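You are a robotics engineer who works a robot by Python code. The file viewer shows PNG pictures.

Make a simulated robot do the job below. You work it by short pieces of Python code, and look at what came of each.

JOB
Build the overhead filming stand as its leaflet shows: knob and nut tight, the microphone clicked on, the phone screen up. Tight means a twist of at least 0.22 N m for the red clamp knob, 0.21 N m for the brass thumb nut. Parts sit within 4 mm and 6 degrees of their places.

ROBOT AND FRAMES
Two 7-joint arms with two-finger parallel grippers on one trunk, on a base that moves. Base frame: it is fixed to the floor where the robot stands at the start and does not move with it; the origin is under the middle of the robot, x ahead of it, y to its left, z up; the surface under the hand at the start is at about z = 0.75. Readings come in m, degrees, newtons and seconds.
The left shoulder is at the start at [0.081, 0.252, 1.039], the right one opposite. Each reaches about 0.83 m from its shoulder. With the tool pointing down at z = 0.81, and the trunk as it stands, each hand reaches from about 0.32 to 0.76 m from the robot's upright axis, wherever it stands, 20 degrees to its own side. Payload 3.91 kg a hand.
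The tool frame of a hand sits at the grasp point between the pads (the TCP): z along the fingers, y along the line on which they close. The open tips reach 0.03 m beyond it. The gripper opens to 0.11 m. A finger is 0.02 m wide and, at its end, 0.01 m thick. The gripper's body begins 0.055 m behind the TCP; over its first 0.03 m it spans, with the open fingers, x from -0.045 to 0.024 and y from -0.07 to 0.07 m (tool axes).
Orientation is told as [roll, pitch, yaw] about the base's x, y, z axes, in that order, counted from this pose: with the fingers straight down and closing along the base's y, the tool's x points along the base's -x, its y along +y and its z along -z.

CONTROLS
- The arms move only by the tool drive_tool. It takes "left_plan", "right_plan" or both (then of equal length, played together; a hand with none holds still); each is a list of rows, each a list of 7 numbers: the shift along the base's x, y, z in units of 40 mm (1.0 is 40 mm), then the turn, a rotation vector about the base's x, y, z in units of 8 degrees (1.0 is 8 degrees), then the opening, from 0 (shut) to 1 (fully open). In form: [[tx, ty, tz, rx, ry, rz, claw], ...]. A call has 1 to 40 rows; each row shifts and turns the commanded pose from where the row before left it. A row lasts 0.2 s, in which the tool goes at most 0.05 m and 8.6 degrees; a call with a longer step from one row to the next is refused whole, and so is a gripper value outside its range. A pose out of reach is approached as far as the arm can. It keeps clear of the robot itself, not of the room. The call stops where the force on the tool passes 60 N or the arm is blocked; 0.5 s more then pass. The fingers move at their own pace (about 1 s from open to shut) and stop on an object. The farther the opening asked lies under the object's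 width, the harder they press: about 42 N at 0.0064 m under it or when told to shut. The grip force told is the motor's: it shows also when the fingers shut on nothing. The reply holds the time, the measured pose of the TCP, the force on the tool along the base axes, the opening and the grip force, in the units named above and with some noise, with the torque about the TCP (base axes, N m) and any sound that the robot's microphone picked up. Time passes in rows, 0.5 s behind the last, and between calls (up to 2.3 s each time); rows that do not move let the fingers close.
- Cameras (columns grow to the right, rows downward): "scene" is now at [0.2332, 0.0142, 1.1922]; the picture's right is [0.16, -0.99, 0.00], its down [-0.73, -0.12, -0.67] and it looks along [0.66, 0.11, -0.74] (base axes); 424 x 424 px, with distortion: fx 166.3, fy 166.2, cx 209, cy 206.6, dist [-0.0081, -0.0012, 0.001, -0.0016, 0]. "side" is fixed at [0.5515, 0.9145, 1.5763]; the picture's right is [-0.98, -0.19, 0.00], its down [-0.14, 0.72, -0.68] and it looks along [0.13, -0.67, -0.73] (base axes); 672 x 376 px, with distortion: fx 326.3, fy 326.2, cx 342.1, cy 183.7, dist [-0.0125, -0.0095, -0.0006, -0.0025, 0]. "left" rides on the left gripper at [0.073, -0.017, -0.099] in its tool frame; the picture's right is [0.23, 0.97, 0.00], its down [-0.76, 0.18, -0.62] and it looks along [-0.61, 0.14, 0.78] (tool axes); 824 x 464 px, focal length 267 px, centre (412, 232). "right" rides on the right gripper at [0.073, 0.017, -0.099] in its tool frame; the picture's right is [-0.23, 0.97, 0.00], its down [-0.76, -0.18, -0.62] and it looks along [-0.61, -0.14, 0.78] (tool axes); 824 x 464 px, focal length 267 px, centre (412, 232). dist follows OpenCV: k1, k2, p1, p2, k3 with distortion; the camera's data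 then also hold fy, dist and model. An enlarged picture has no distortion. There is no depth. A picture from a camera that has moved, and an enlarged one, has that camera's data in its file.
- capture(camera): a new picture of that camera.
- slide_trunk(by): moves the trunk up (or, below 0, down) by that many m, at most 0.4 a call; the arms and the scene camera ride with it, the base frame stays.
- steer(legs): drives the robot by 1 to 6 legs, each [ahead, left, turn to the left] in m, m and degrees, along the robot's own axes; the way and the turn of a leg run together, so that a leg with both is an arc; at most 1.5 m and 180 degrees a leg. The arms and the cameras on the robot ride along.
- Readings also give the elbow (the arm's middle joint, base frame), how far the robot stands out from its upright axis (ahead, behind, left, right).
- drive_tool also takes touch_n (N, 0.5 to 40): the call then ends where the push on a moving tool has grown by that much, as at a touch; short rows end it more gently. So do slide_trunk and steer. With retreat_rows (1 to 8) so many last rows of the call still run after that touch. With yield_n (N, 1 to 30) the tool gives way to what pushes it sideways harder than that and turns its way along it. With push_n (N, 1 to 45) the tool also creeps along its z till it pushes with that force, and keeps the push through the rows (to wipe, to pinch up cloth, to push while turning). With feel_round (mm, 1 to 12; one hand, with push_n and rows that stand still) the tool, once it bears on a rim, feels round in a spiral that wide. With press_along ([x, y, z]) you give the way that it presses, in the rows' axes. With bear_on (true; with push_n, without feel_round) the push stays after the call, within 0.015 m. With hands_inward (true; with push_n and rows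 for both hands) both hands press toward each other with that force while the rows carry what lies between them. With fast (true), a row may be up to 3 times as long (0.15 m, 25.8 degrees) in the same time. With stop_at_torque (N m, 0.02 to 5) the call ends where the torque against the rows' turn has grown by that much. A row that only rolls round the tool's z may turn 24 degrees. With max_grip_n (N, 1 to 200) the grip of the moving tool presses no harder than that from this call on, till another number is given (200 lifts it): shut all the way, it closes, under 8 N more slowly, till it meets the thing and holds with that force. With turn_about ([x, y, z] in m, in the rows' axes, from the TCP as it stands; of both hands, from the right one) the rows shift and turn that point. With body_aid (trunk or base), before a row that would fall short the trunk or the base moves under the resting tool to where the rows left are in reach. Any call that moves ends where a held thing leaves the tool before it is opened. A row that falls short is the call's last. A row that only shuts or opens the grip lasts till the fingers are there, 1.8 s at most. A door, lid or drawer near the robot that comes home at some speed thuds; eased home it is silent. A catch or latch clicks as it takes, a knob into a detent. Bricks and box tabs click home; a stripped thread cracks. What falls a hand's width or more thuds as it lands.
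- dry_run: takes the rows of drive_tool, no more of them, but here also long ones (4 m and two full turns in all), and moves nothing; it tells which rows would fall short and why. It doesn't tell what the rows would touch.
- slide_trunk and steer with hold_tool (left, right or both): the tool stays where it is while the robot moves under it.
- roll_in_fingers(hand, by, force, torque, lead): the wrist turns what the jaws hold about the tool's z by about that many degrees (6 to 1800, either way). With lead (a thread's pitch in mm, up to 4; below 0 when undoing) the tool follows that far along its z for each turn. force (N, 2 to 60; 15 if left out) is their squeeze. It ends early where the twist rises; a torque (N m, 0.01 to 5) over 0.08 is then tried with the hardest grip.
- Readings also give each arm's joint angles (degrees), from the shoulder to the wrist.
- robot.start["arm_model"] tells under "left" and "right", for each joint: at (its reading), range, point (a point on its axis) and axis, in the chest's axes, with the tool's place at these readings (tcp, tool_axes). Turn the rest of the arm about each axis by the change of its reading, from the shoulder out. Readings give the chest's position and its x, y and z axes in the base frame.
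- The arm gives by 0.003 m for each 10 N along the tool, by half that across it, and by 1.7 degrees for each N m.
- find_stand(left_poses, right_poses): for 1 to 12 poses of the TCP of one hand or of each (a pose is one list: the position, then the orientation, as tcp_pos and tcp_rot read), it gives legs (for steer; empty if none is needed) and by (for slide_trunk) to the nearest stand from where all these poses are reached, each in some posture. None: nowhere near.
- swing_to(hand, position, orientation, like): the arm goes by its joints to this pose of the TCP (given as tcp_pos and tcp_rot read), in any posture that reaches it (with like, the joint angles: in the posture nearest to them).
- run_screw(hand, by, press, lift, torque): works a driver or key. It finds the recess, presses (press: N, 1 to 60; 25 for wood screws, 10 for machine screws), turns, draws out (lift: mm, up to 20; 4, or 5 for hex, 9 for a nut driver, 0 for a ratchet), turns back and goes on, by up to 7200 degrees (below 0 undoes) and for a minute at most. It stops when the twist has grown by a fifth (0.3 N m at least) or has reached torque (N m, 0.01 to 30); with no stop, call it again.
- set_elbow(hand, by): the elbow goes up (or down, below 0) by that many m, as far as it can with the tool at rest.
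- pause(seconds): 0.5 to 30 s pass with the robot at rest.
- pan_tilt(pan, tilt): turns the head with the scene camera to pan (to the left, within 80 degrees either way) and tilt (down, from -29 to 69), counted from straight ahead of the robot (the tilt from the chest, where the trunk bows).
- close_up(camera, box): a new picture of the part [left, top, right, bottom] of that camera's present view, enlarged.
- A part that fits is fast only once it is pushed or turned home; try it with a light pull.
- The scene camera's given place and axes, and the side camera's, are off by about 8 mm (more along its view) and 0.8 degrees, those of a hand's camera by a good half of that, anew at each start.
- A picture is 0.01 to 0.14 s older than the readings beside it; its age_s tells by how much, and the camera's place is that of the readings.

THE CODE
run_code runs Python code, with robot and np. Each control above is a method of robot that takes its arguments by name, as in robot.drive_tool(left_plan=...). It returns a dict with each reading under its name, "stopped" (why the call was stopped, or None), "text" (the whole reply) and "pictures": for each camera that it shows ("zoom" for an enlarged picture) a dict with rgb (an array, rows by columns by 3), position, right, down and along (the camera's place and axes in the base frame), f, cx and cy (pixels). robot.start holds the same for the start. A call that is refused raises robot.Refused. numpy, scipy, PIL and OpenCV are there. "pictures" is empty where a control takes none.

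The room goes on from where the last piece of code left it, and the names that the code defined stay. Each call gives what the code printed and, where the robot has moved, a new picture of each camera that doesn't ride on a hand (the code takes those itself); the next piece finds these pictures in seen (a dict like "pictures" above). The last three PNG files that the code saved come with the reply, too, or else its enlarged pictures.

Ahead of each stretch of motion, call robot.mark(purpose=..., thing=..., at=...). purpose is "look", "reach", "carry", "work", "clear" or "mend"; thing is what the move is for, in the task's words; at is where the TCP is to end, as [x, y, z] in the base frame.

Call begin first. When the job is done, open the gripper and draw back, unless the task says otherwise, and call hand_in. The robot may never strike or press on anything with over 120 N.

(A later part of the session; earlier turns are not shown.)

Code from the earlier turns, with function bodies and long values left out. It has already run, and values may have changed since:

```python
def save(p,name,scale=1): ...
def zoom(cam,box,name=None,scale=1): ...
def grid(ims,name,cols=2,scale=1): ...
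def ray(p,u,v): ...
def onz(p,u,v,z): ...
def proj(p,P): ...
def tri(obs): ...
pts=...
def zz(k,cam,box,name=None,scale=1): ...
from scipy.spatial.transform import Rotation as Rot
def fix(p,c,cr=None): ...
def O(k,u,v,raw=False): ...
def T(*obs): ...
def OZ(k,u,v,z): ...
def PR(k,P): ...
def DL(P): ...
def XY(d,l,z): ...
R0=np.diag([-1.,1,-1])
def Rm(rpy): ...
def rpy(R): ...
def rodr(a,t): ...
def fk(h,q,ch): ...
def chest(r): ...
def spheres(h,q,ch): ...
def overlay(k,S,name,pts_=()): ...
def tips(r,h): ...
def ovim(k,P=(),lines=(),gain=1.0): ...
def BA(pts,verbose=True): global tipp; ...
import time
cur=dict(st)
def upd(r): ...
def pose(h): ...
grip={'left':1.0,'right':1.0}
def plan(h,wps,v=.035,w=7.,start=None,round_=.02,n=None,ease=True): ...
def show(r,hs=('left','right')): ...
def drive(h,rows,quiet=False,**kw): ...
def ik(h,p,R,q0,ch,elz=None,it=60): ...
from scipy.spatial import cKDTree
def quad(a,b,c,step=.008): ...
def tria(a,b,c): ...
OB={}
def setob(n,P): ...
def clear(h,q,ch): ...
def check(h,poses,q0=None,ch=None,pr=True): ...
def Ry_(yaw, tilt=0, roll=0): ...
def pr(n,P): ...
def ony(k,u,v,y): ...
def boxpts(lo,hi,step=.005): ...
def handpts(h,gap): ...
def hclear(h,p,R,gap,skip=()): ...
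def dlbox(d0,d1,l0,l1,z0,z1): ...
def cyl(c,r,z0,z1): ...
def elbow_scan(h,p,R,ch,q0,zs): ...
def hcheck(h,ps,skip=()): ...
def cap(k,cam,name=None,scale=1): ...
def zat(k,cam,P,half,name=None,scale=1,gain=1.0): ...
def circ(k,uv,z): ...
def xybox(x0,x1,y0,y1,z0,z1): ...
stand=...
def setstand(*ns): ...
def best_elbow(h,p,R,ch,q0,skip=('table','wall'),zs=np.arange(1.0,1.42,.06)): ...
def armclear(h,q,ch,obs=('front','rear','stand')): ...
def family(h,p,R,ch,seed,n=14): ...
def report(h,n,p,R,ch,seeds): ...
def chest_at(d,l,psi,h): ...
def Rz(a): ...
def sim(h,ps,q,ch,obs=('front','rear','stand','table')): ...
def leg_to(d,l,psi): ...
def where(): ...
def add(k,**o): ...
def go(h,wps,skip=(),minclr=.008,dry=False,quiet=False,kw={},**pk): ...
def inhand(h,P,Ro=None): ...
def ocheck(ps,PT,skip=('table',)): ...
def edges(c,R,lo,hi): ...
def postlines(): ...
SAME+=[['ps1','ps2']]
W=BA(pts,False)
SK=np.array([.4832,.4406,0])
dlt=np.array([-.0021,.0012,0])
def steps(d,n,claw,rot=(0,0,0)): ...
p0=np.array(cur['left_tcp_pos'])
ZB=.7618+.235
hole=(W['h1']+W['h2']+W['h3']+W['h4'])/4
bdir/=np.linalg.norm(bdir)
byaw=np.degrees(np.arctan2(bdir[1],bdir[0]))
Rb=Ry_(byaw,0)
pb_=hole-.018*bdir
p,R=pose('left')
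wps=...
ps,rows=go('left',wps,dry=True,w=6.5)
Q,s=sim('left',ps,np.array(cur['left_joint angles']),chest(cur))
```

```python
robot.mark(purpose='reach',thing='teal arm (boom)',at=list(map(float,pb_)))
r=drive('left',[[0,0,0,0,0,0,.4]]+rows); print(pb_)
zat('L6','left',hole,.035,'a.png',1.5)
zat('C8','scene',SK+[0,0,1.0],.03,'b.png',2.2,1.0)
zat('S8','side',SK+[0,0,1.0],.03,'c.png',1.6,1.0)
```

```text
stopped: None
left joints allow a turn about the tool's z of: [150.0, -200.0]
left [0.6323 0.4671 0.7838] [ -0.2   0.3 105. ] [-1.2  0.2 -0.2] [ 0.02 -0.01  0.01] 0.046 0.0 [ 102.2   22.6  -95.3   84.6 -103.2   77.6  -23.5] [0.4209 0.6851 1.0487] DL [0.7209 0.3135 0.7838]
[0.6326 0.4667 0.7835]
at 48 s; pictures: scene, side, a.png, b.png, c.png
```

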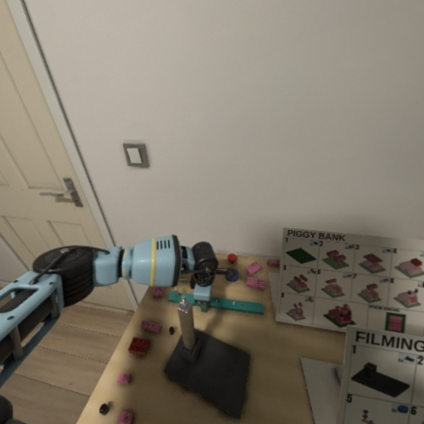

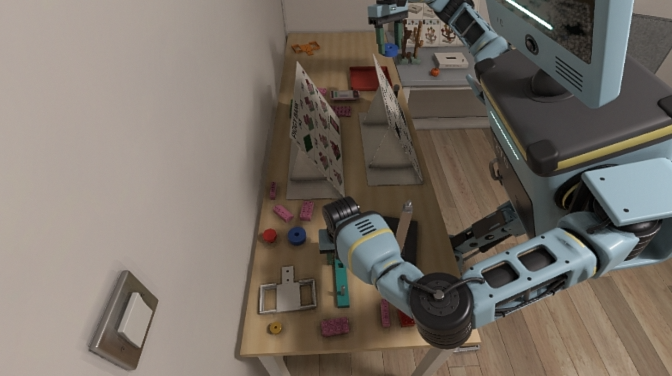

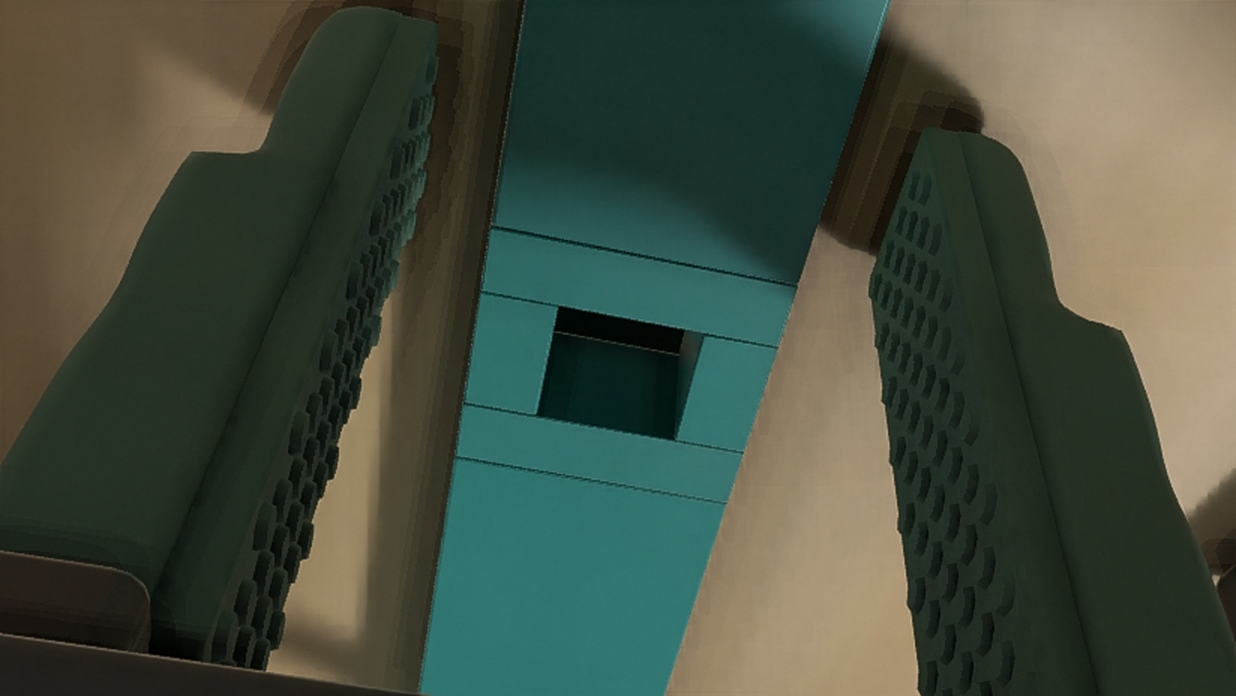

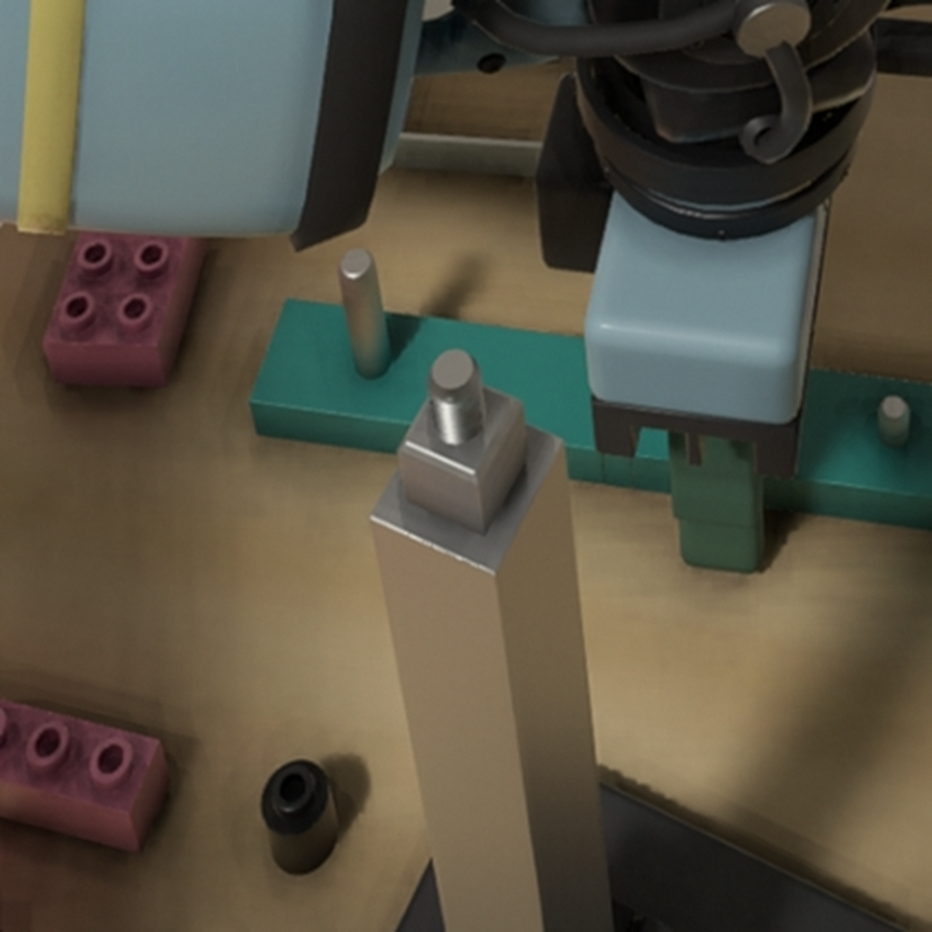

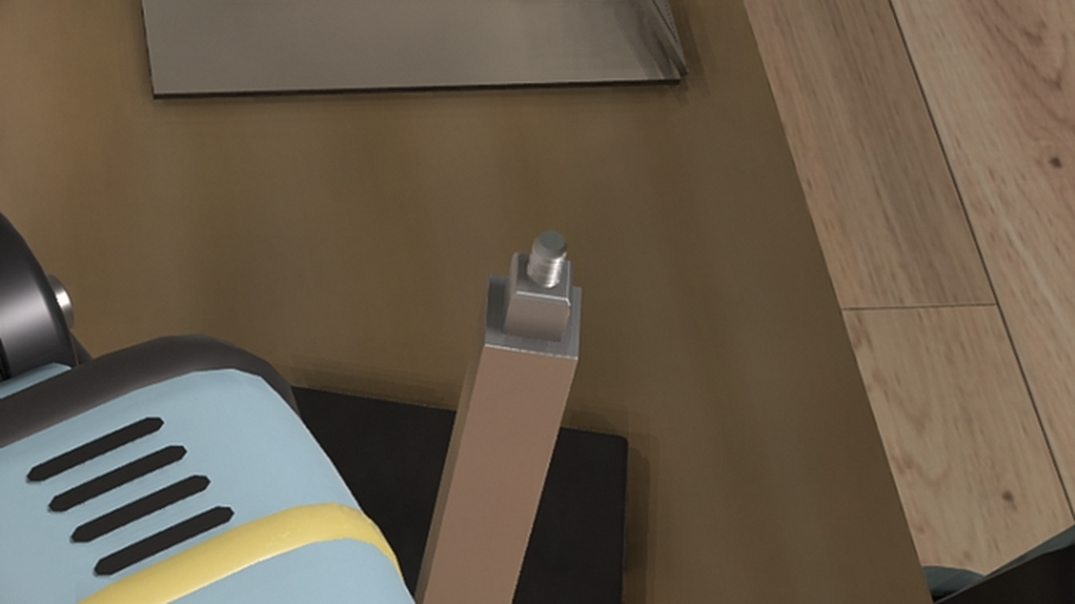

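```python
add('L6',h4=(558,306),h1=(705,336),h2=(675,440),h3=(537,414))
add('C8',st=(453,368),s1=(372,517),s2=(494,572),s3=(565,439),tall=(356,263),micpin=(894,409)); add('S8',st=(549,241),s1=(577,358),s2=(581,288),s3=(489,277))
SAME+=[['s1','s2','s3']]
W=BA(pts,False)
for n in ('st','s1','s2','s3','h1','h2','h3','h4','micpin','tall','stud','pin_s','so1','so2','so4'): print(n,W[n],max(T(*pts[n])[1]))
for z in(.763,.765,.767):
    H=np.array([OZ('L6',*uv,z) for uv in((558,306),(705,336),(675,440),(537,414),(492,227),(797,287))]); print(z,H[:4].mean(0),np.linalg.norm(H[0]-H[1]),np.linalg.norm(H[1]-H[2]),np.linalg.norm(H[4]-H[5]))
r=drive('left',[[0,0,0,0,0,0,0.0]])
zat('L7','left',hole,.035,'a.png',1.5)
```

```text
cost 110.62775627838884 431 tip [-0.3057  1.1771 -0.0363]
L [ 7.3163 -2.1072  6.9905] [ 0.1494 -0.1493 -0.0566]
R [ 0.8494 -2.6109 -5.4128] [0.2587 0.3534 0.4183]
S [0.5784 1.1478 0.7759] [-0.4412  0.4779 -0.1699]
C [ -4.2603  -4.1379 -24.0211] [ 0.071  -0.3285  0.3229]
st [0.4839 0.4412 1.0252] 0.0002
s1 [0.4727 0.4516 0.9974] 0.0001
s2 [0.4727 0.4305 0.9975] 0.0
s3 [0.4945 0.4304 0.9971] 0.0003
h1 [0.6224 0.476  0.7665] 0.0012
h2 [0.6189 0.4896 0.7663] 0.0014
h3 [0.633  0.4933 0.7663] 0.0014
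h4 [0.6365 0.4797 0.7665] 0.001
micpin [0.6429 0.4265 0.7778] 0.0006
tall [0.6069 0.5637 0.8094] 0.0003
stud [0.6579 0.3707 0.7792] 0.0006
pin_s [0.6647 0.3455 0.773 ] 0.0004
so1 [0.4643 0.4224 0.8244] 0.0014
so2 [0.4643 0.4594 0.8234] 0.0005
so4 [0.5021 0.4224 0.8235] 0.0008
0.763 [0.6263 0.4888 0.763 ] 0.015185755199748295 0.014667829955583559 0.03037398914437819
0.765 [0.6269 0.4873 0.765 ] 0.014918384282682292 0.014409577988855093 0.029839203667748167
0.767 [0.6275 0.4857 0.767 ] 0.014651013365616397 0.0141513260221266 0.029304418191118134
stopped: None
left joints allow a turn about the tool's z of: [150.0, -200.0]
left [0.6319 0.4663 0.7842] [ -0.3   0.3 105. ] [-0.8  1.1  0.9] [ 0.04 -0.02  0.01] 0.0296 42.0 [ 102.2   22.7  -95.3   84.8 -103.3   77.6  -23.4] [0.4229 0.6791 1.0447] DL [0.7203 0.3128 0.7842]
at 49 s; pictures: scene, side, a.png
```

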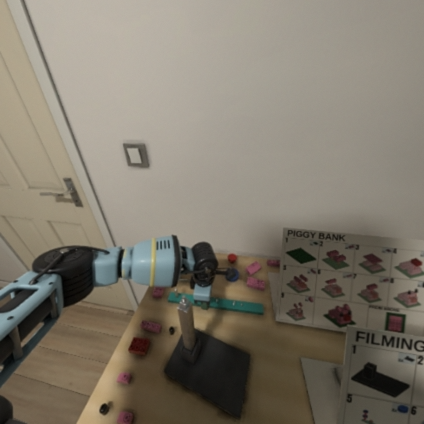

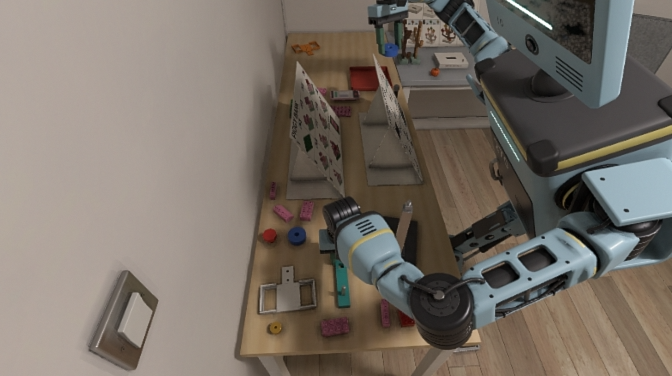

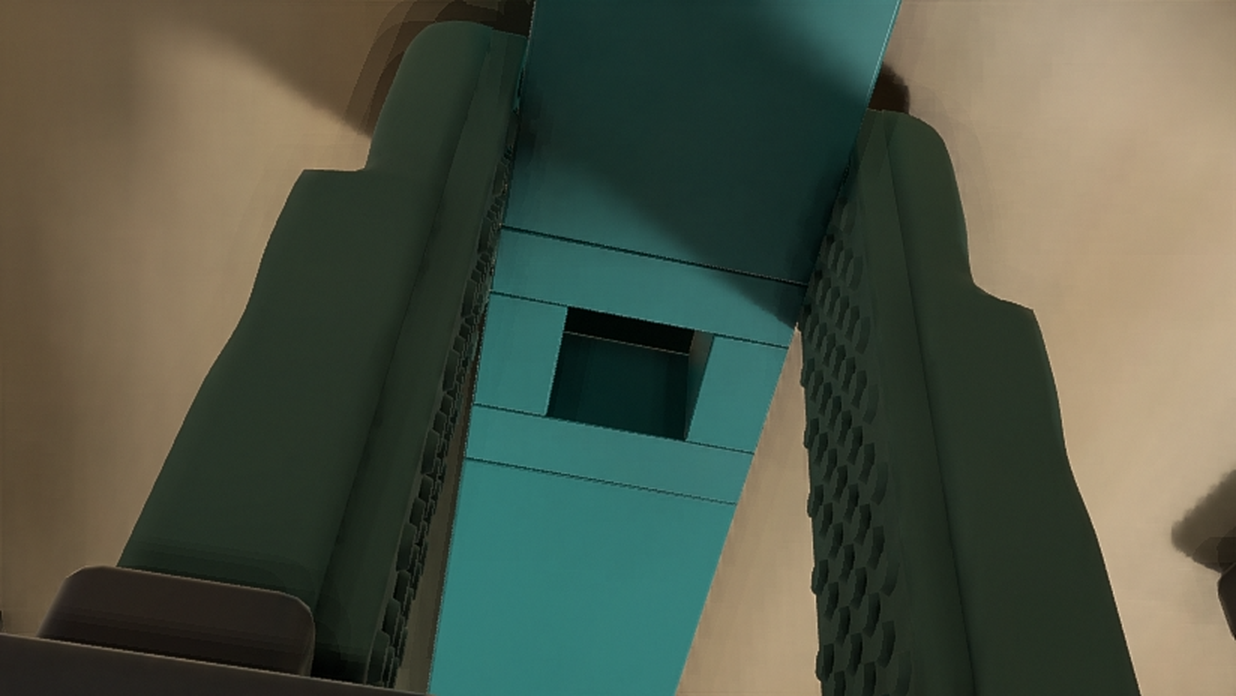

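```python
H=np.array([OZ('L7',*uv,.7652) for uv in((568,307),(715,336),(686,440),(547,415))]); print(H.mean(0))
E=np.array([OZ('L7',*uv,.7652) for uv in((533,3),(430,690),(899,3),(677,690))]); ax=(E[1]-E[0]+E[3]-E[2]); print('axis',np.degrees(np.arctan2(ax[1],ax[0])))
p,R=pose('left'); holeT=R.T@((H.mean(0)+[0,-.0008,0])-p); RbT=R.T@Rz(np.degrees(np.arctan2(ax[1],ax[0]))); print(holeT,Rot.from_matrix(RbT@R0).as_rotvec()*57.3)
ST=(W['st']+(W['s1']+W['s3'])/2)/2; ST[2]=W['st'][2]; ZB=W['s1'][2]; print(ST,ZB)
boomT=holeT+np.r_[boxpts(np.array([-.215,-.015,-.014]),np.array([.107,.015,0])),cyl([.082,0],.005,0,.043)]@RbT.T
Rp=Rz(90.1)@RbT.T; pp=ST+[0,0,.014+.007]-Rp@holeT
wps=[(p+[0,.004,.12],R,0),(p+[-.02,.01,.285],Rz(-4)@R,0),(pp+[0,0,.02],Rp,0),(pp,Rp,0)]
OB.pop('pin')
ps,rows=go('left',wps,dry=True,v=.03,round_=.025); ocheck(ps,boomT); print(robot.dry_run(left_plan=rows)['text'])
```

```text
[0.626  0.4866 0.7652]
axis 105.0311649391933
[-0.0205  0.0008  0.0189] [-0.2999 -0.3001 -0.0304]
[0.4837 0.4411 1.0252] 0.9973975129453135
17 rows err 0.000 clr (0.049, 'stand', 'fore', 0) margin [ 42  46  52  24  61  12 149] step 5 end [127  29 -77 120 -74 100  -9]
hand {'stand': (0.01, 16)}
held {'rear': (0.037, 0), 'stand': (0.007, 16)} zmin [0.763, 0.787, 0.816, 0.845, 0.873, 0.902, 0.931, 0.959, 0.988, 1.014, 1.032, 1.04, 1.044, 1.047, 1.046, 1.038, 1.032]
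every row is in reach
at 49 s; pictures: scene, side
```

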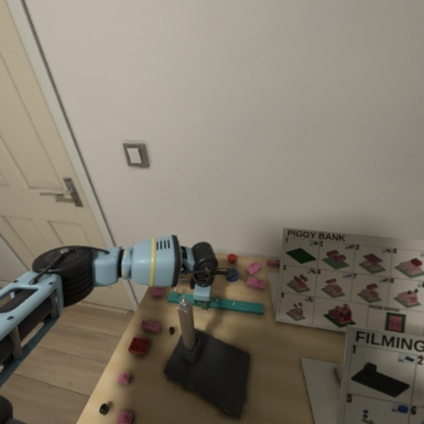

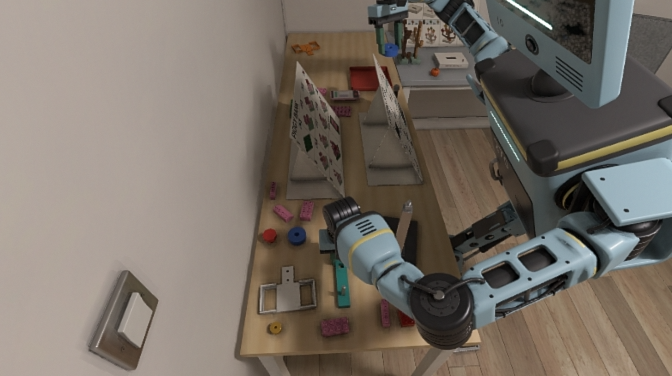

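```python
holeT[1]=.0002; pp=ST+[0,0,.014+.007]-Rp@holeT
wps=[(p+[0,.004,.12],R,0),(p+[-.02,.01,.285],Rz(-4)@R,0),(pp+[0,0,.02],Rp,0),(pp,Rp,0)]
robot.mark(purpose='carry',thing='teal arm (boom)',at=list(map(float,pp-[0,0,.035])))
r=go('left',wps,v=.03,round_=.025); print(pp)
def boomlines():
    p,R=pose('left'); c=p+R@holeT; Rb_=R@RbT
    return edges(c,Rb_,[-.215,-.015,-.014],[.107,.015,0])+edges(c,Rb_,[-.0073,-.0073,0],[.0073,.0073,0])
pl=edges(np.array([ST[0],ST[1],0]),np.eye(3),[-.011,-.011,.85],[.011,.011,ZB])
zat('S9','side',ST+[0,.02,0],.06,None,2); save(ovim('S9',lines=boomlines()+pl),'a.png')
zat('C9','scene',ST+[0,-.04,0],.14,None,2.5); save(ovim('C9',lines=boomlines()+pl),'b.png')
zat('L9','left',ST+[0,0,.01],.035,None,1.5); save(ovim('L9',P=[ST],lines=boomlines()+pl,gain=1.4),'c.png')
```

```text
17 rows err 0.000 clr (0.049, 'stand', 'fore', 0) margin [ 42  46  52  24  61  12 149] step 5 end [127  29 -77 120 -74 100  -9]
hand {'stand': (0.01, 16)}
stopped: None
left joints allow a turn about the tool's z of: [160.0, -200.0]
left [0.4832 0.4205 1.0649] [-0.1 -0.2 90.2] [ 0.7  0.7 -2.3] [ 0.06  0.01 -0.02] 0.0296 42.1 [130.2  29.1 -81.4 119.9 -72.6  97.2  -9.7] [0.4012 0.7115 1.2075] DL [0.5651 0.3015 1.0649]
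[0.4838 0.4207 1.0652]
at 53 s; pictures: scene, side, a.png, b.png, c.png
```

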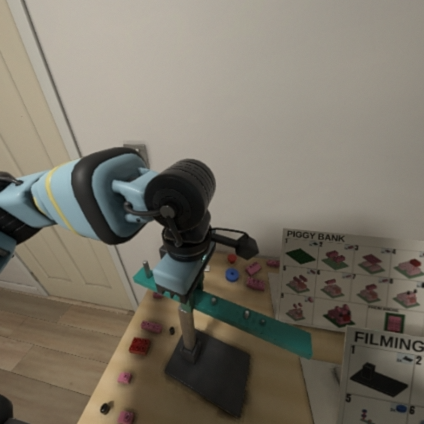

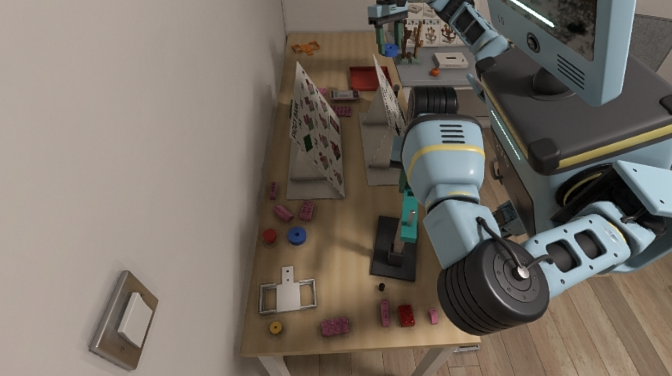

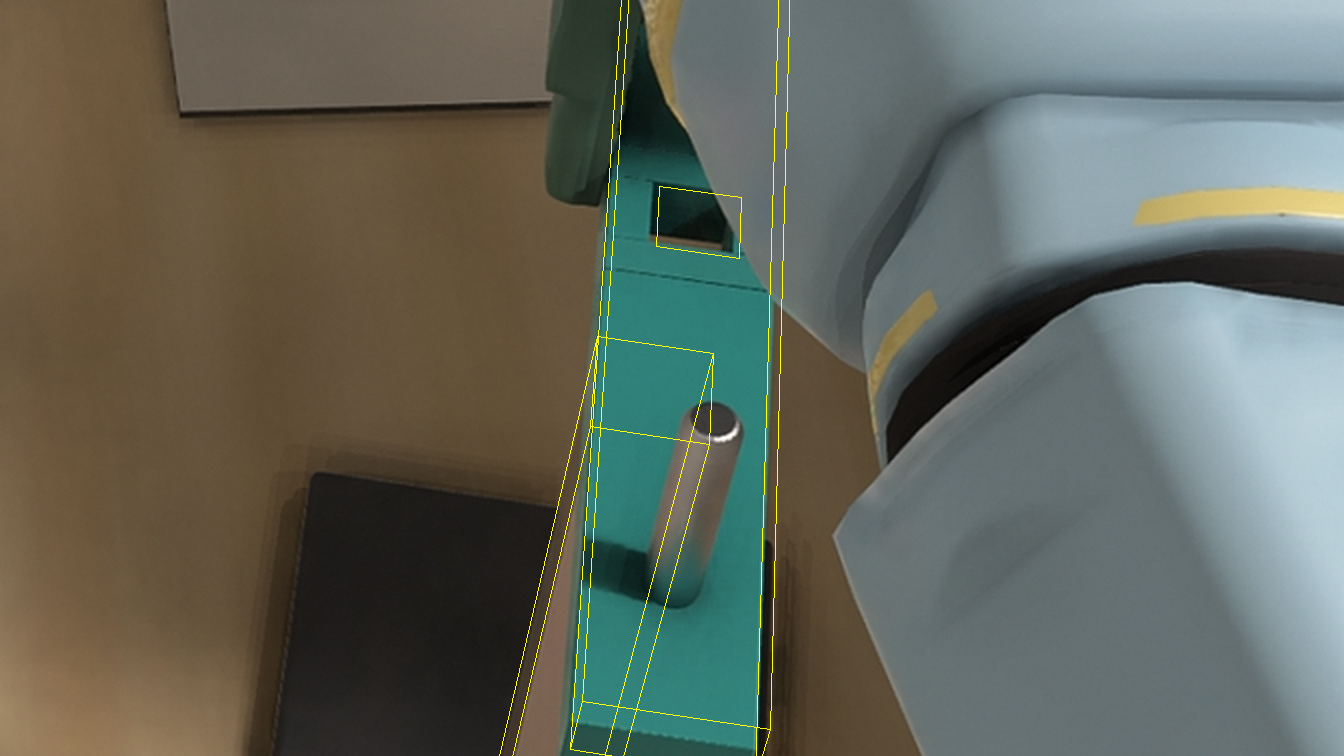

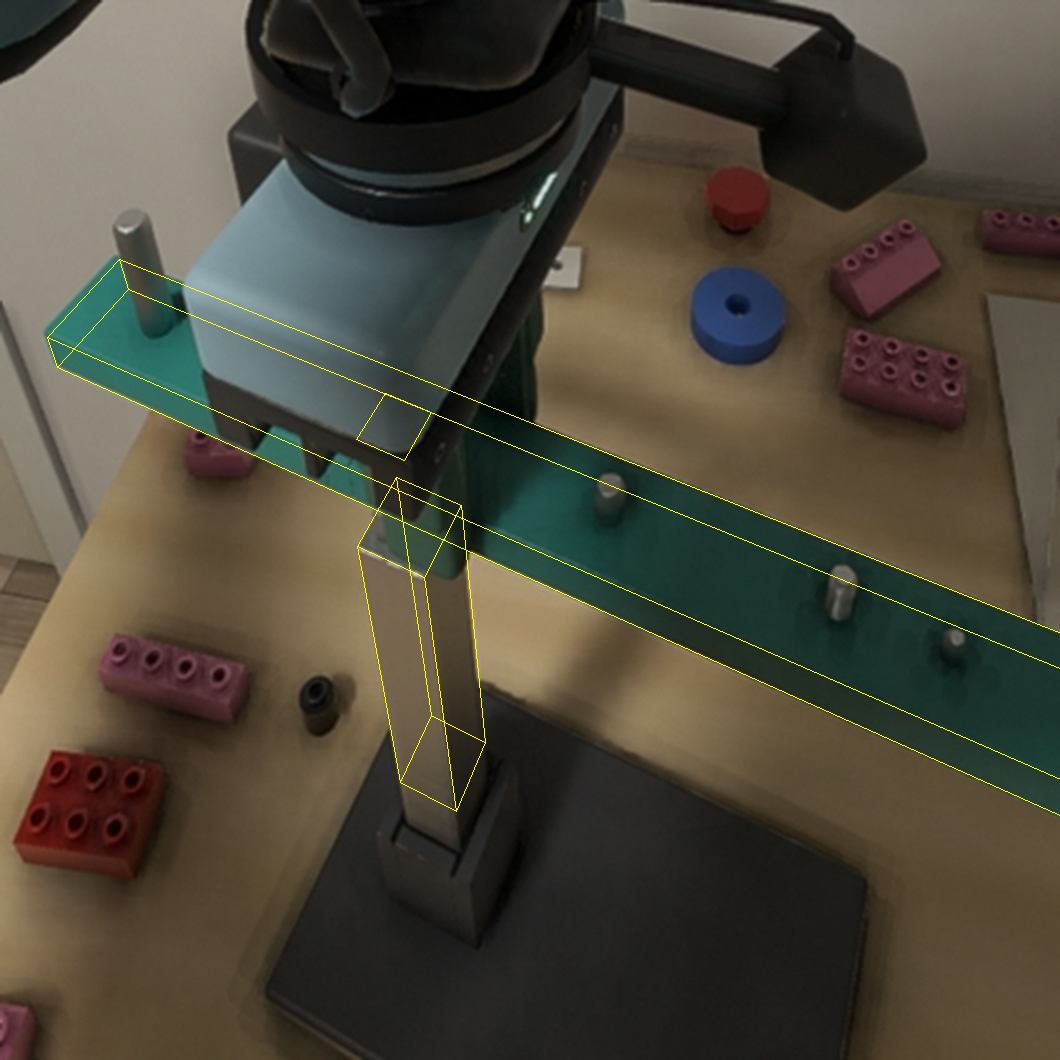

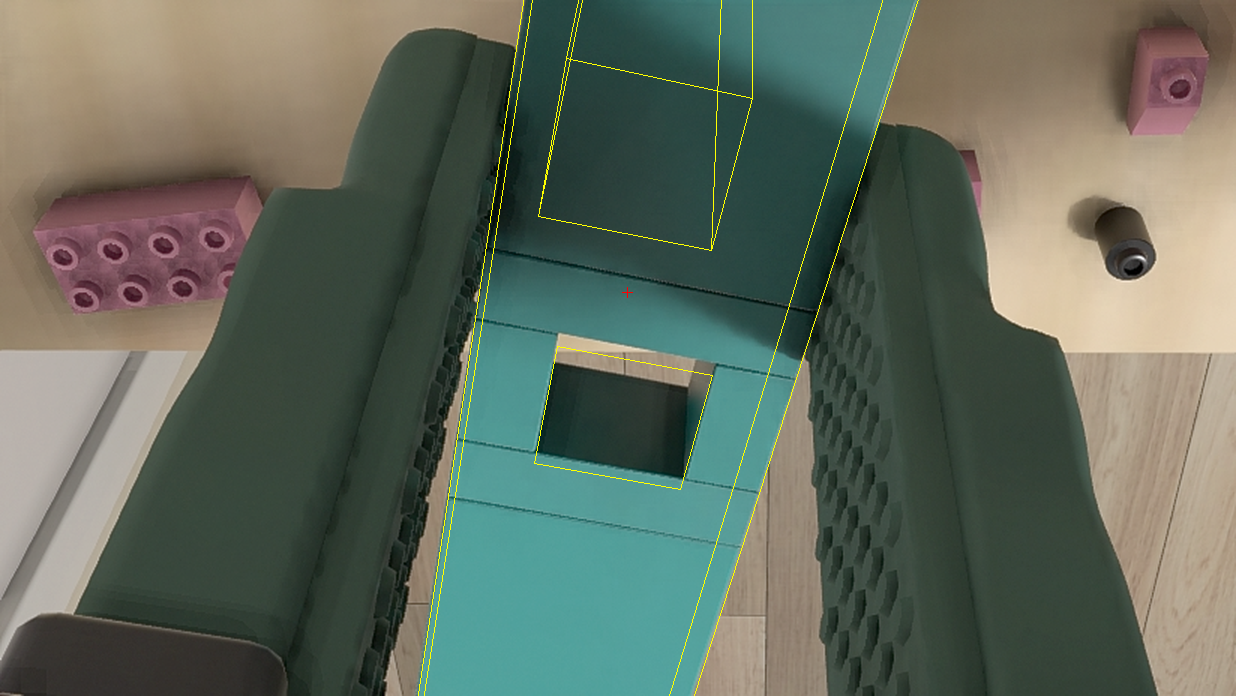

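```python
r=drive('left',steps([-.0002,.0013,-.004],1,0)+steps([0,0,-.0135],3,0),touch_n=4)
zat('L10','left',ST+[0,0,.003],.02,None,1.5); save(ovim('L10',P=[ST],gain=1.5),'a.png')
zat('S10','side',ST,.03,None,2); save(ovim('S10',P=[ST],gain=1.3),'b.png')
```

```text
stopped: None
left joints allow a turn about the tool's z of: [160.0, -200.0]
left [0.4831 0.4217 1.0482] [-0.1 -0.2 90.2] [-0.1 -0.3 -1.6] [ 0.08  0.01 -0.01] 0.0296 41.8 [128.5  29.5 -82.5 121.  -74.7  96.1  -9.5] [0.4048 0.7172 1.199 ] DL [0.5653 0.3027 1.0482]
at 54 s; pictures: scene, side, a.png, b.png
```

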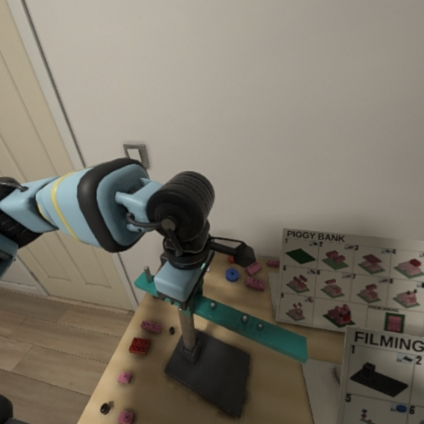

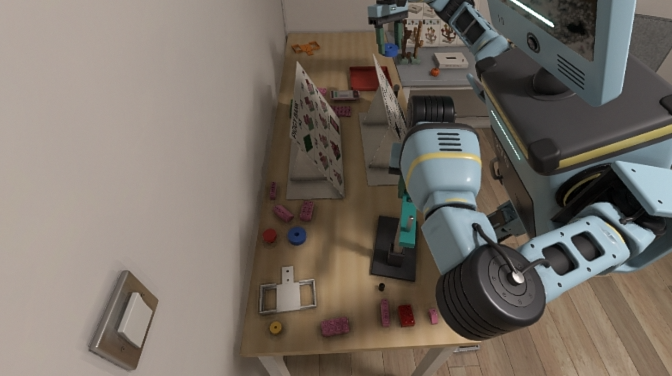

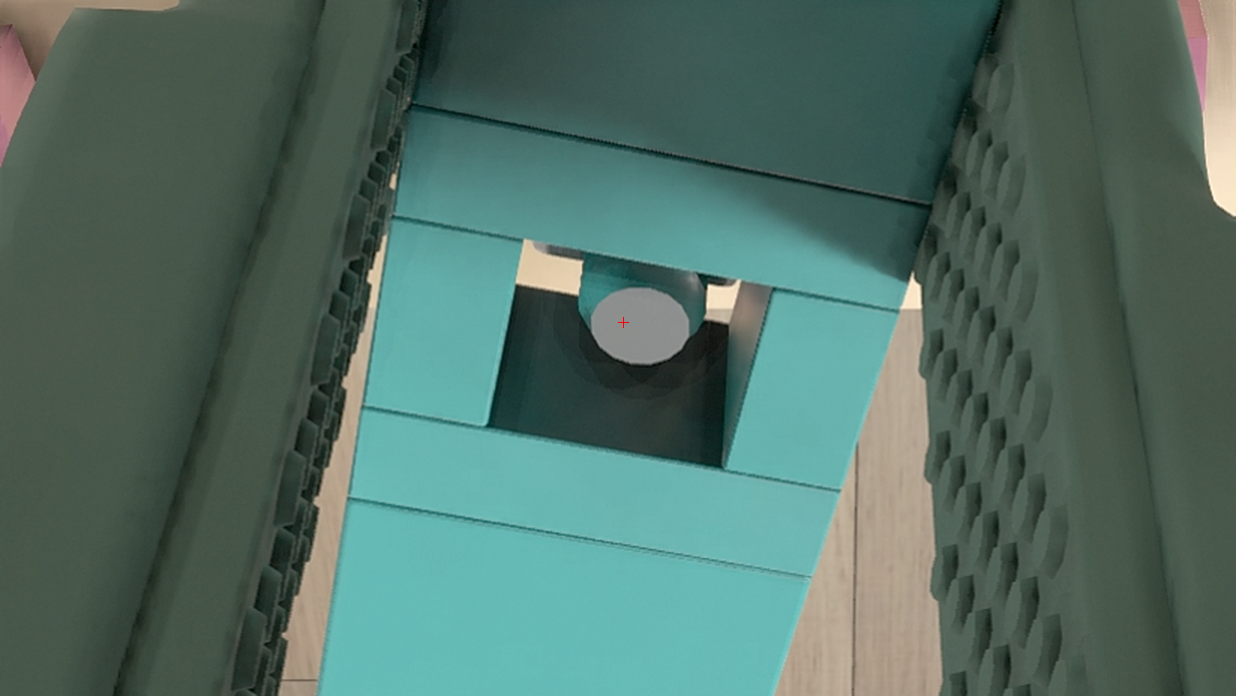

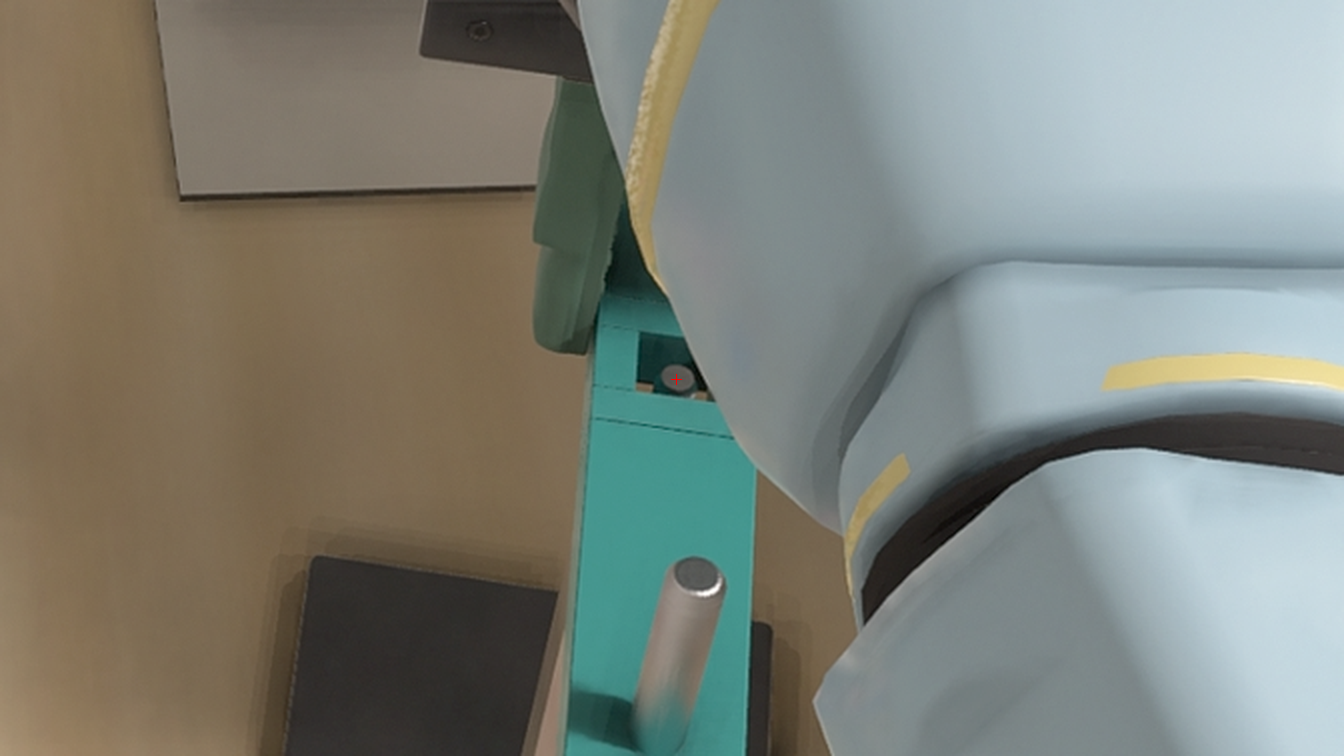

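```python
p,R=pose('left'); zt=p[2]-holeT[2]
H=np.array([OZ('L10',*uv,zt) for uv in((524,239),(774,288),(724,467),(486,426))]); s_=OZ('L10',640,326,ST[2]); dl_=s_-H.mean(0); print(H.mean(0),s_,dl_)
print(T(('L10',640,326),('S10',677,378)))
assert np.linalg.norm(dl_[:2])<.002
r=drive('left',steps([dl_[0],dl_[1],-.002],1,0)+steps([0,0,-.022],7,0),touch_n=9)
print('boom top',cur['left_tcp_pos'][2]-holeT[2],'expected',ZB+.014)
zat('L11','left',ST+[0,0,-.01],.025,None,1.5); save(ovim('L11',P=[ST],gain=1.5),'a.png')
zat('C11','scene',ST+[0,-.04,-.02],.14,'b.png',2.2)
```

```text
[0.4833 0.4404 1.0293] [0.4827 0.4412 1.0252] [-0.0007  0.0008 -0.0041]
(array([0.4832, 0.4409, 1.0254]), [0.0005, 0.0005])
stopped: stopped in row 8 (left hand): the force on the tool changed by as much as was asked; the commanded pose now lies on the row's line, as far along as the tool got
left joints allow a turn about the tool's z of: [160.0, -200.0] | stopped in row 8 (left hand): the force on the tool changed by as much as was asked; the commanded pose now lies on the row's line, as far along as the tool got
left [0.4839 0.4214 1.0337] [-0.2 -0.2 90.2] [-0.1 -0.2  0.9] [ 0.06 -0.04  0.  ] 0.0296 41.9 [126.9  29.8 -83.5 122.  -76.9  95.2  -9.2] [0.4071 0.7188 1.1891] DL [0.566  0.3022 1.0337]
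boom top 1.0148107498508063 expected 1.0113975129453134
at 56 s; pictures: scene, side, a.png, b.png
```

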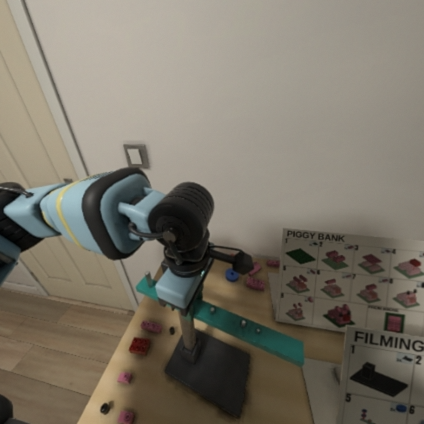

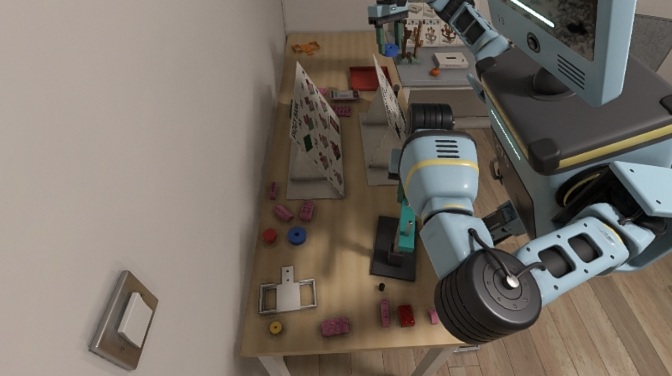

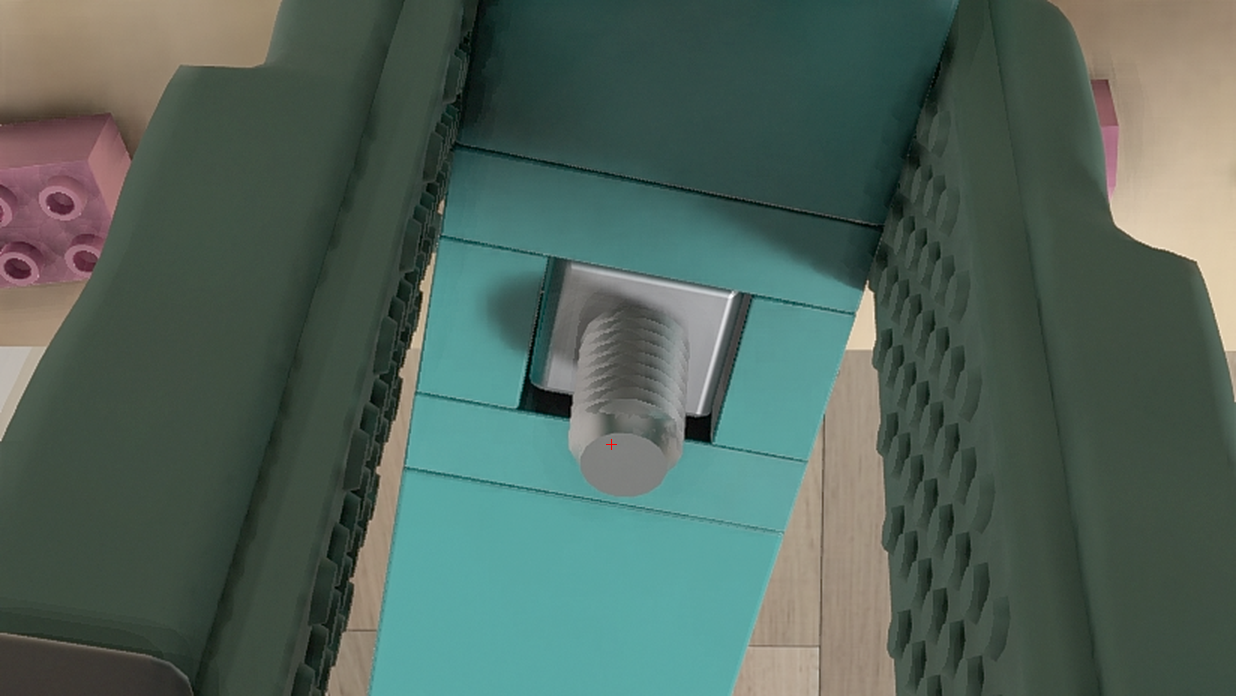

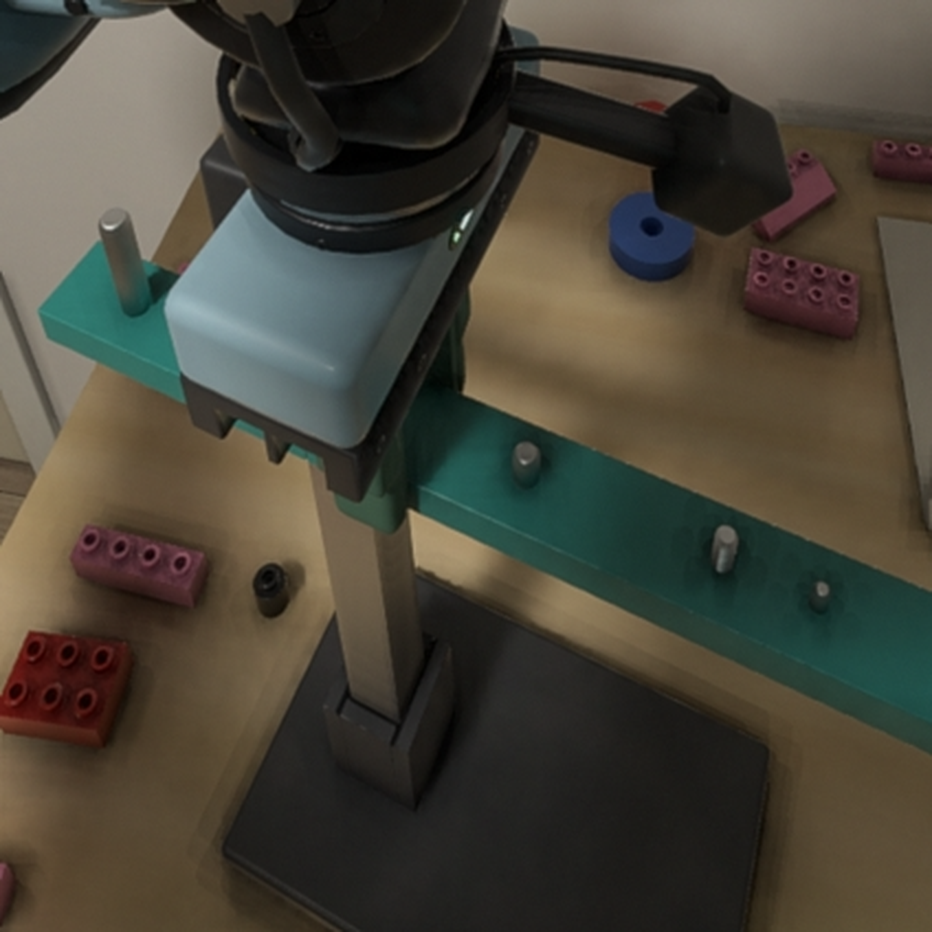

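```python
ZA=1.0135
c0=np.array([.4835,.441,0])
stand['boom']=np.r_[xybox(c0[0]-.015,c0[0]+.015,c0[1]-.216,c0[1]+.108,ZA-.022,ZA),cyl(c0+[0,.083,0],.005,ZA,ZA+.044),cyl(c0+[0,-.06,0],.004,ZA,ZA+.013),cyl(c0+[0,-.118,0],.004,ZA,ZA+.014)]
stand['knob']=cyl(c0,.02,ZA,ZA+.03); stand['wts']=cyl(c0+[0,.083,0],.027,ZA,ZA+.04); stand['cradle']=xybox(c0[0]-.07,c0[0]+.07,c0[1]-.236,c0[1]-.16,ZA,ZA+.02)
chestP=np.r_[boxpts(np.array([-.1,-.2,-.3]),np.array([.15,.2,.09]),.02),boxpts(np.array([-.1,-.19,-.5]),np.array([.11,.19,-.3]),.02)]
def chestclear(ch):
    X=ch[0]+chestP@ch[1].T; return {n:round(float(OB[n].query(X)[0].min()),3) for n in('stand','front','table')}
KF=[('knobP',XY(.9215,.231,.792),Ry_(13),['base','post','boom']),('wP',XY(.845,.226,.784),Ry_(13),['base','post','boom','knob']),
 ('crP',XY(.866,.35,.782),Ry_(107),['base','post','boom','knob','wts']),('nutP',XY(.883,.49,.783),Ry_(13),['base','post','boom','knob','wts','cradle'])]
trees={n:cKDTree(np.concatenate([stand[x] for x in ob])) for n,_,_,ob in KF}
t0=time.time(); res=[]
for h_ in (.09,.14):
  for d in (.27,.31,.35):
    for l in (.06,.14,.22):
      for psi in (0,-15):
        ch=chest_at(d,l,psi,h_); row=[]
        for n,p,R,ob in KF:
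            OB['stand']=trees[n]; F=family('left',p,R,ch,[115,10,-120,60,-70,60,-120 if n!='crP' else -40],n=8)
            cs=[armclear('left',q,ch) for q in F]; ez=[fk('left',q,ch)[2][3][2] for q in F]
            row.append('%4d/%4d'%(max(cs)*1000,cs[int(np.argmin(np.abs(np.array(ez)-(max(ez)-.05))))]*1000) if F else '   none  ')
        print(h_,d,l,psi,row,chestclear(ch))
print(time.time()-t0)
```

```text
0.09 0.27 0.06 0 ['  43/   1', '  39/  -4', '  33/   4', '  18/  11'] {'stand': 0.015, 'front': 0.125, 'table': 0.097}
0.09 0.27 0.06 -15 ['  53/  11', '  38/  -6', '  33/   5', '  33/  18'] {'stand': 0.002, 'front': 0.127, 'table': 0.06}
0.09 0.27 0.14 0 ['   9/ -32', '  43/  10', '  40/  25', '  62/  62'] {'stand': 0.016, 'front': 0.125, 'table': 0.097}
0.09 0.27 0.14 -15 ['  29/   5', '  42/  16', '  37/  22', '  54/  48'] {'stand': 0.015, 'front': 0.145, 'table': 0.06}
0.09 0.27 0.22 0 ['   none  ', '  28/  11', '  56/  52', ' 107/ 107'] {'stand': 0.016, 'front': 0.125, 'table': 0.097}
0.09 0.27 0.22 -15 ['  31/  19', '  43/  29', '  61/  54', '  92/  92'] {'stand': 0.034, 'front': 0.164, 'table': 0.06}
0.09 0.31 0.06 0 ['  56/  16', '  51/   3', '  47/  14', '  42/  31'] {'stand': 0.003, 'front': 0.089, 'table': 0.066}
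0.09 0.31 0.06 -15 ['  51/  18', '  38/   4', '  30/   9', '  27/  12'] {'stand': 0.003, 'front': 0.093, 'table': 0.05}
0.09 0.31 0.14 0 ['  36/   7', '  43/  15', '  49/  37', '  67/  65'] {'stand': 0.004, 'front': 0.089, 'table': 0.066}
0.09 0.31 0.14 -15 ['  35/   7', '  46/  15', '  38/  20', '  50/  44'] {'stand': 0.005, 'front': 0.111, 'table': 0.05}
0.09 0.31 0.22 0 ['  13/  -5', '  52/  37', '  68/  65', ' 106/ 106'] {'stand': 0.003, 'front': 0.089, 'table': 0.066}
0.09 0.31 0.22 -15 ['  36/  22', '  48/  34', '  57/  53', '  75/  74'] {'stand': 0.004, 'front': 0.13, 'table': 0.05}
0.09 0.35 0.06 0 ['  42/  10', '  51/  15', '  45/  19', '  41/  30'] {'stand': 0.005, 'front': 0.055, 'table': 0.05}
0.09 0.35 0.06 -15 ['  42/   9', '  38/   8', '  28/   8', '  21/   1'] {'stand': 0.002, 'front': 0.059, 'table': 0.023}
0.09 0.35 0.14 0 ['  38/  14', '  41/  14', '  50/  33', '  66/  62'] {'stand': 0.002, 'front': 0.055, 'table': 0.05}
0.09 0.35 0.14 -15 ['  34/  18', '  30/  21', '  29/  18', '  33/  27'] {'stand': 0.004, 'front': 0.077, 'table': 0.023}
0.09 0.35 0.22 0 ['  35/  26', '  53/  42', '  70/  66', '  96/  96'] {'stand': 0.001, 'front': 0.055, 'table': 0.05}
0.09 0.35 0.22 -15 ['  38/  31', '  42/  38', '  45/  39', '  48/  48'] {'stand': 0.002, 'front': 0.095, 'table': 0.023}
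0.14 0.27 0.06 0 ['  51/   0', '  55/   4', '  41/   7', '   none  '] {'stand': 0.042, 'front': 0.139, 'table': 0.122}
0.14 0.27 0.06 -15 ['  76/  36', '  65/  20', '  59/  30', '  62/  37'] {'stand': 0.022, 'front': 0.141, 'table': 0.1}
0.14 0.27 0.14 0 ['   none  ', '  46/  13', '  55/  34', '  65/  56'] {'stand': 0.042, 'front': 0.139, 'table': 0.122}
0.14 0.27 0.14 -15 ['  60/  28', '  74/  45', '  68/  48', '  82/  70'] {'stand': 0.042, 'front': 0.159, 'table': 0.1}
0.14 0.27 0.22 0 ['   none  ', '  39/   7', '  62/  53', ' 103/ 103'] {'stand': 0.043, 'front': 0.139, 'table': 0.122}
0.14 0.27 0.22 -15 ['  45/  13', '  70/  51', '  85/  75', ' 108/ 106'] {'stand': 0.06, 'front': 0.177, 'table': 0.1}
0.14 0.31 0.06 0 ['  74/  20', '  74/  28', '  66/  35', '  56/  32'] {'stand': 0.009, 'front': 0.104, 'table': 0.103}
0.14 0.31 0.06 -15 ['  83/  53', '  74/  39', '  67/  43', '  63/  46'] {'stand': 0.004, 'front': 0.107, 'table': 0.065}
0.14 0.31 0.14 0 ['  48/   7', '  64/  28', '  75/  52', '  87/  81'] {'stand': 0.009, 'front': 0.104, 'table': 0.103}
0.14 0.31 0.14 -15 ['  65/  40', '  64/  34', '  71/  50', '  79/  66'] {'stand': 0.009, 'front': 0.125, 'table': 0.065}
0.14 0.31 0.22 0 ['  11/ -28', '  65/  44', '  86/  75', ' 117/ 116'] {'stand': 0.009, 'front': 0.104, 'table': 0.103}
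0.14 0.31 0.22 -15 ['  61/  44', '  75/  57', '  85/  73', ' 104/ 102'] {'stand': 0.025, 'front': 0.144, 'table': 0.065}
0.14 0.35 0.06 0 ['  73/  36', '  84/  45', '  65/  32', '  71/  57'] {'stand': 0.006, 'front': 0.069, 'table': 0.074}
0.14 0.35 0.06 -15 ['  75/  42', '  80/  44', '  68/  46', '  64/  43'] {'stand': 0.006, 'front': 0.074, 'table': 0.028}
0.14 0.35 0.14 0 ['  56/  33', '  72/  45', '  79/  60', '  89/  80'] {'stand': 0.007, 'front': 0.069, 'table': 0.074}
0.14 0.35 0.14 -15 ['  73/  53', '  71/  59', '  72/  55', '  74/  66'] {'stand': 0.005, 'front': 0.092, 'table': 0.028}
0.14 0.35 0.22 0 ['  58/  39', '  72/  57', '  92/  82', ' 120/ 119'] {'stand': 0.004, 'front': 0.069, 'table': 0.074}
0.14 0.35 0.22 -15 ['  75/  62', '  79/  70', '  81/  73', '  87/  87'] {'stand': 0.003, 'front': 0.11, 'table': 0.029}
9.596933364868164
at 56 s; pictures: none, as the robot has not moved
```

```python
ch=chest(cur)
zz('S12','side',[440,0,672,260],None,2)
save(ovim('S12',lines=edges(ch[0],ch[1],[-.1,-.2,-.3],[.15,.2,.09]),gain=1.3),'a.png')
zz('R12','right',[0,0,824,464],'b.png',1.3)
```

```text
at 56 s; pictures: a.png, b.png
```

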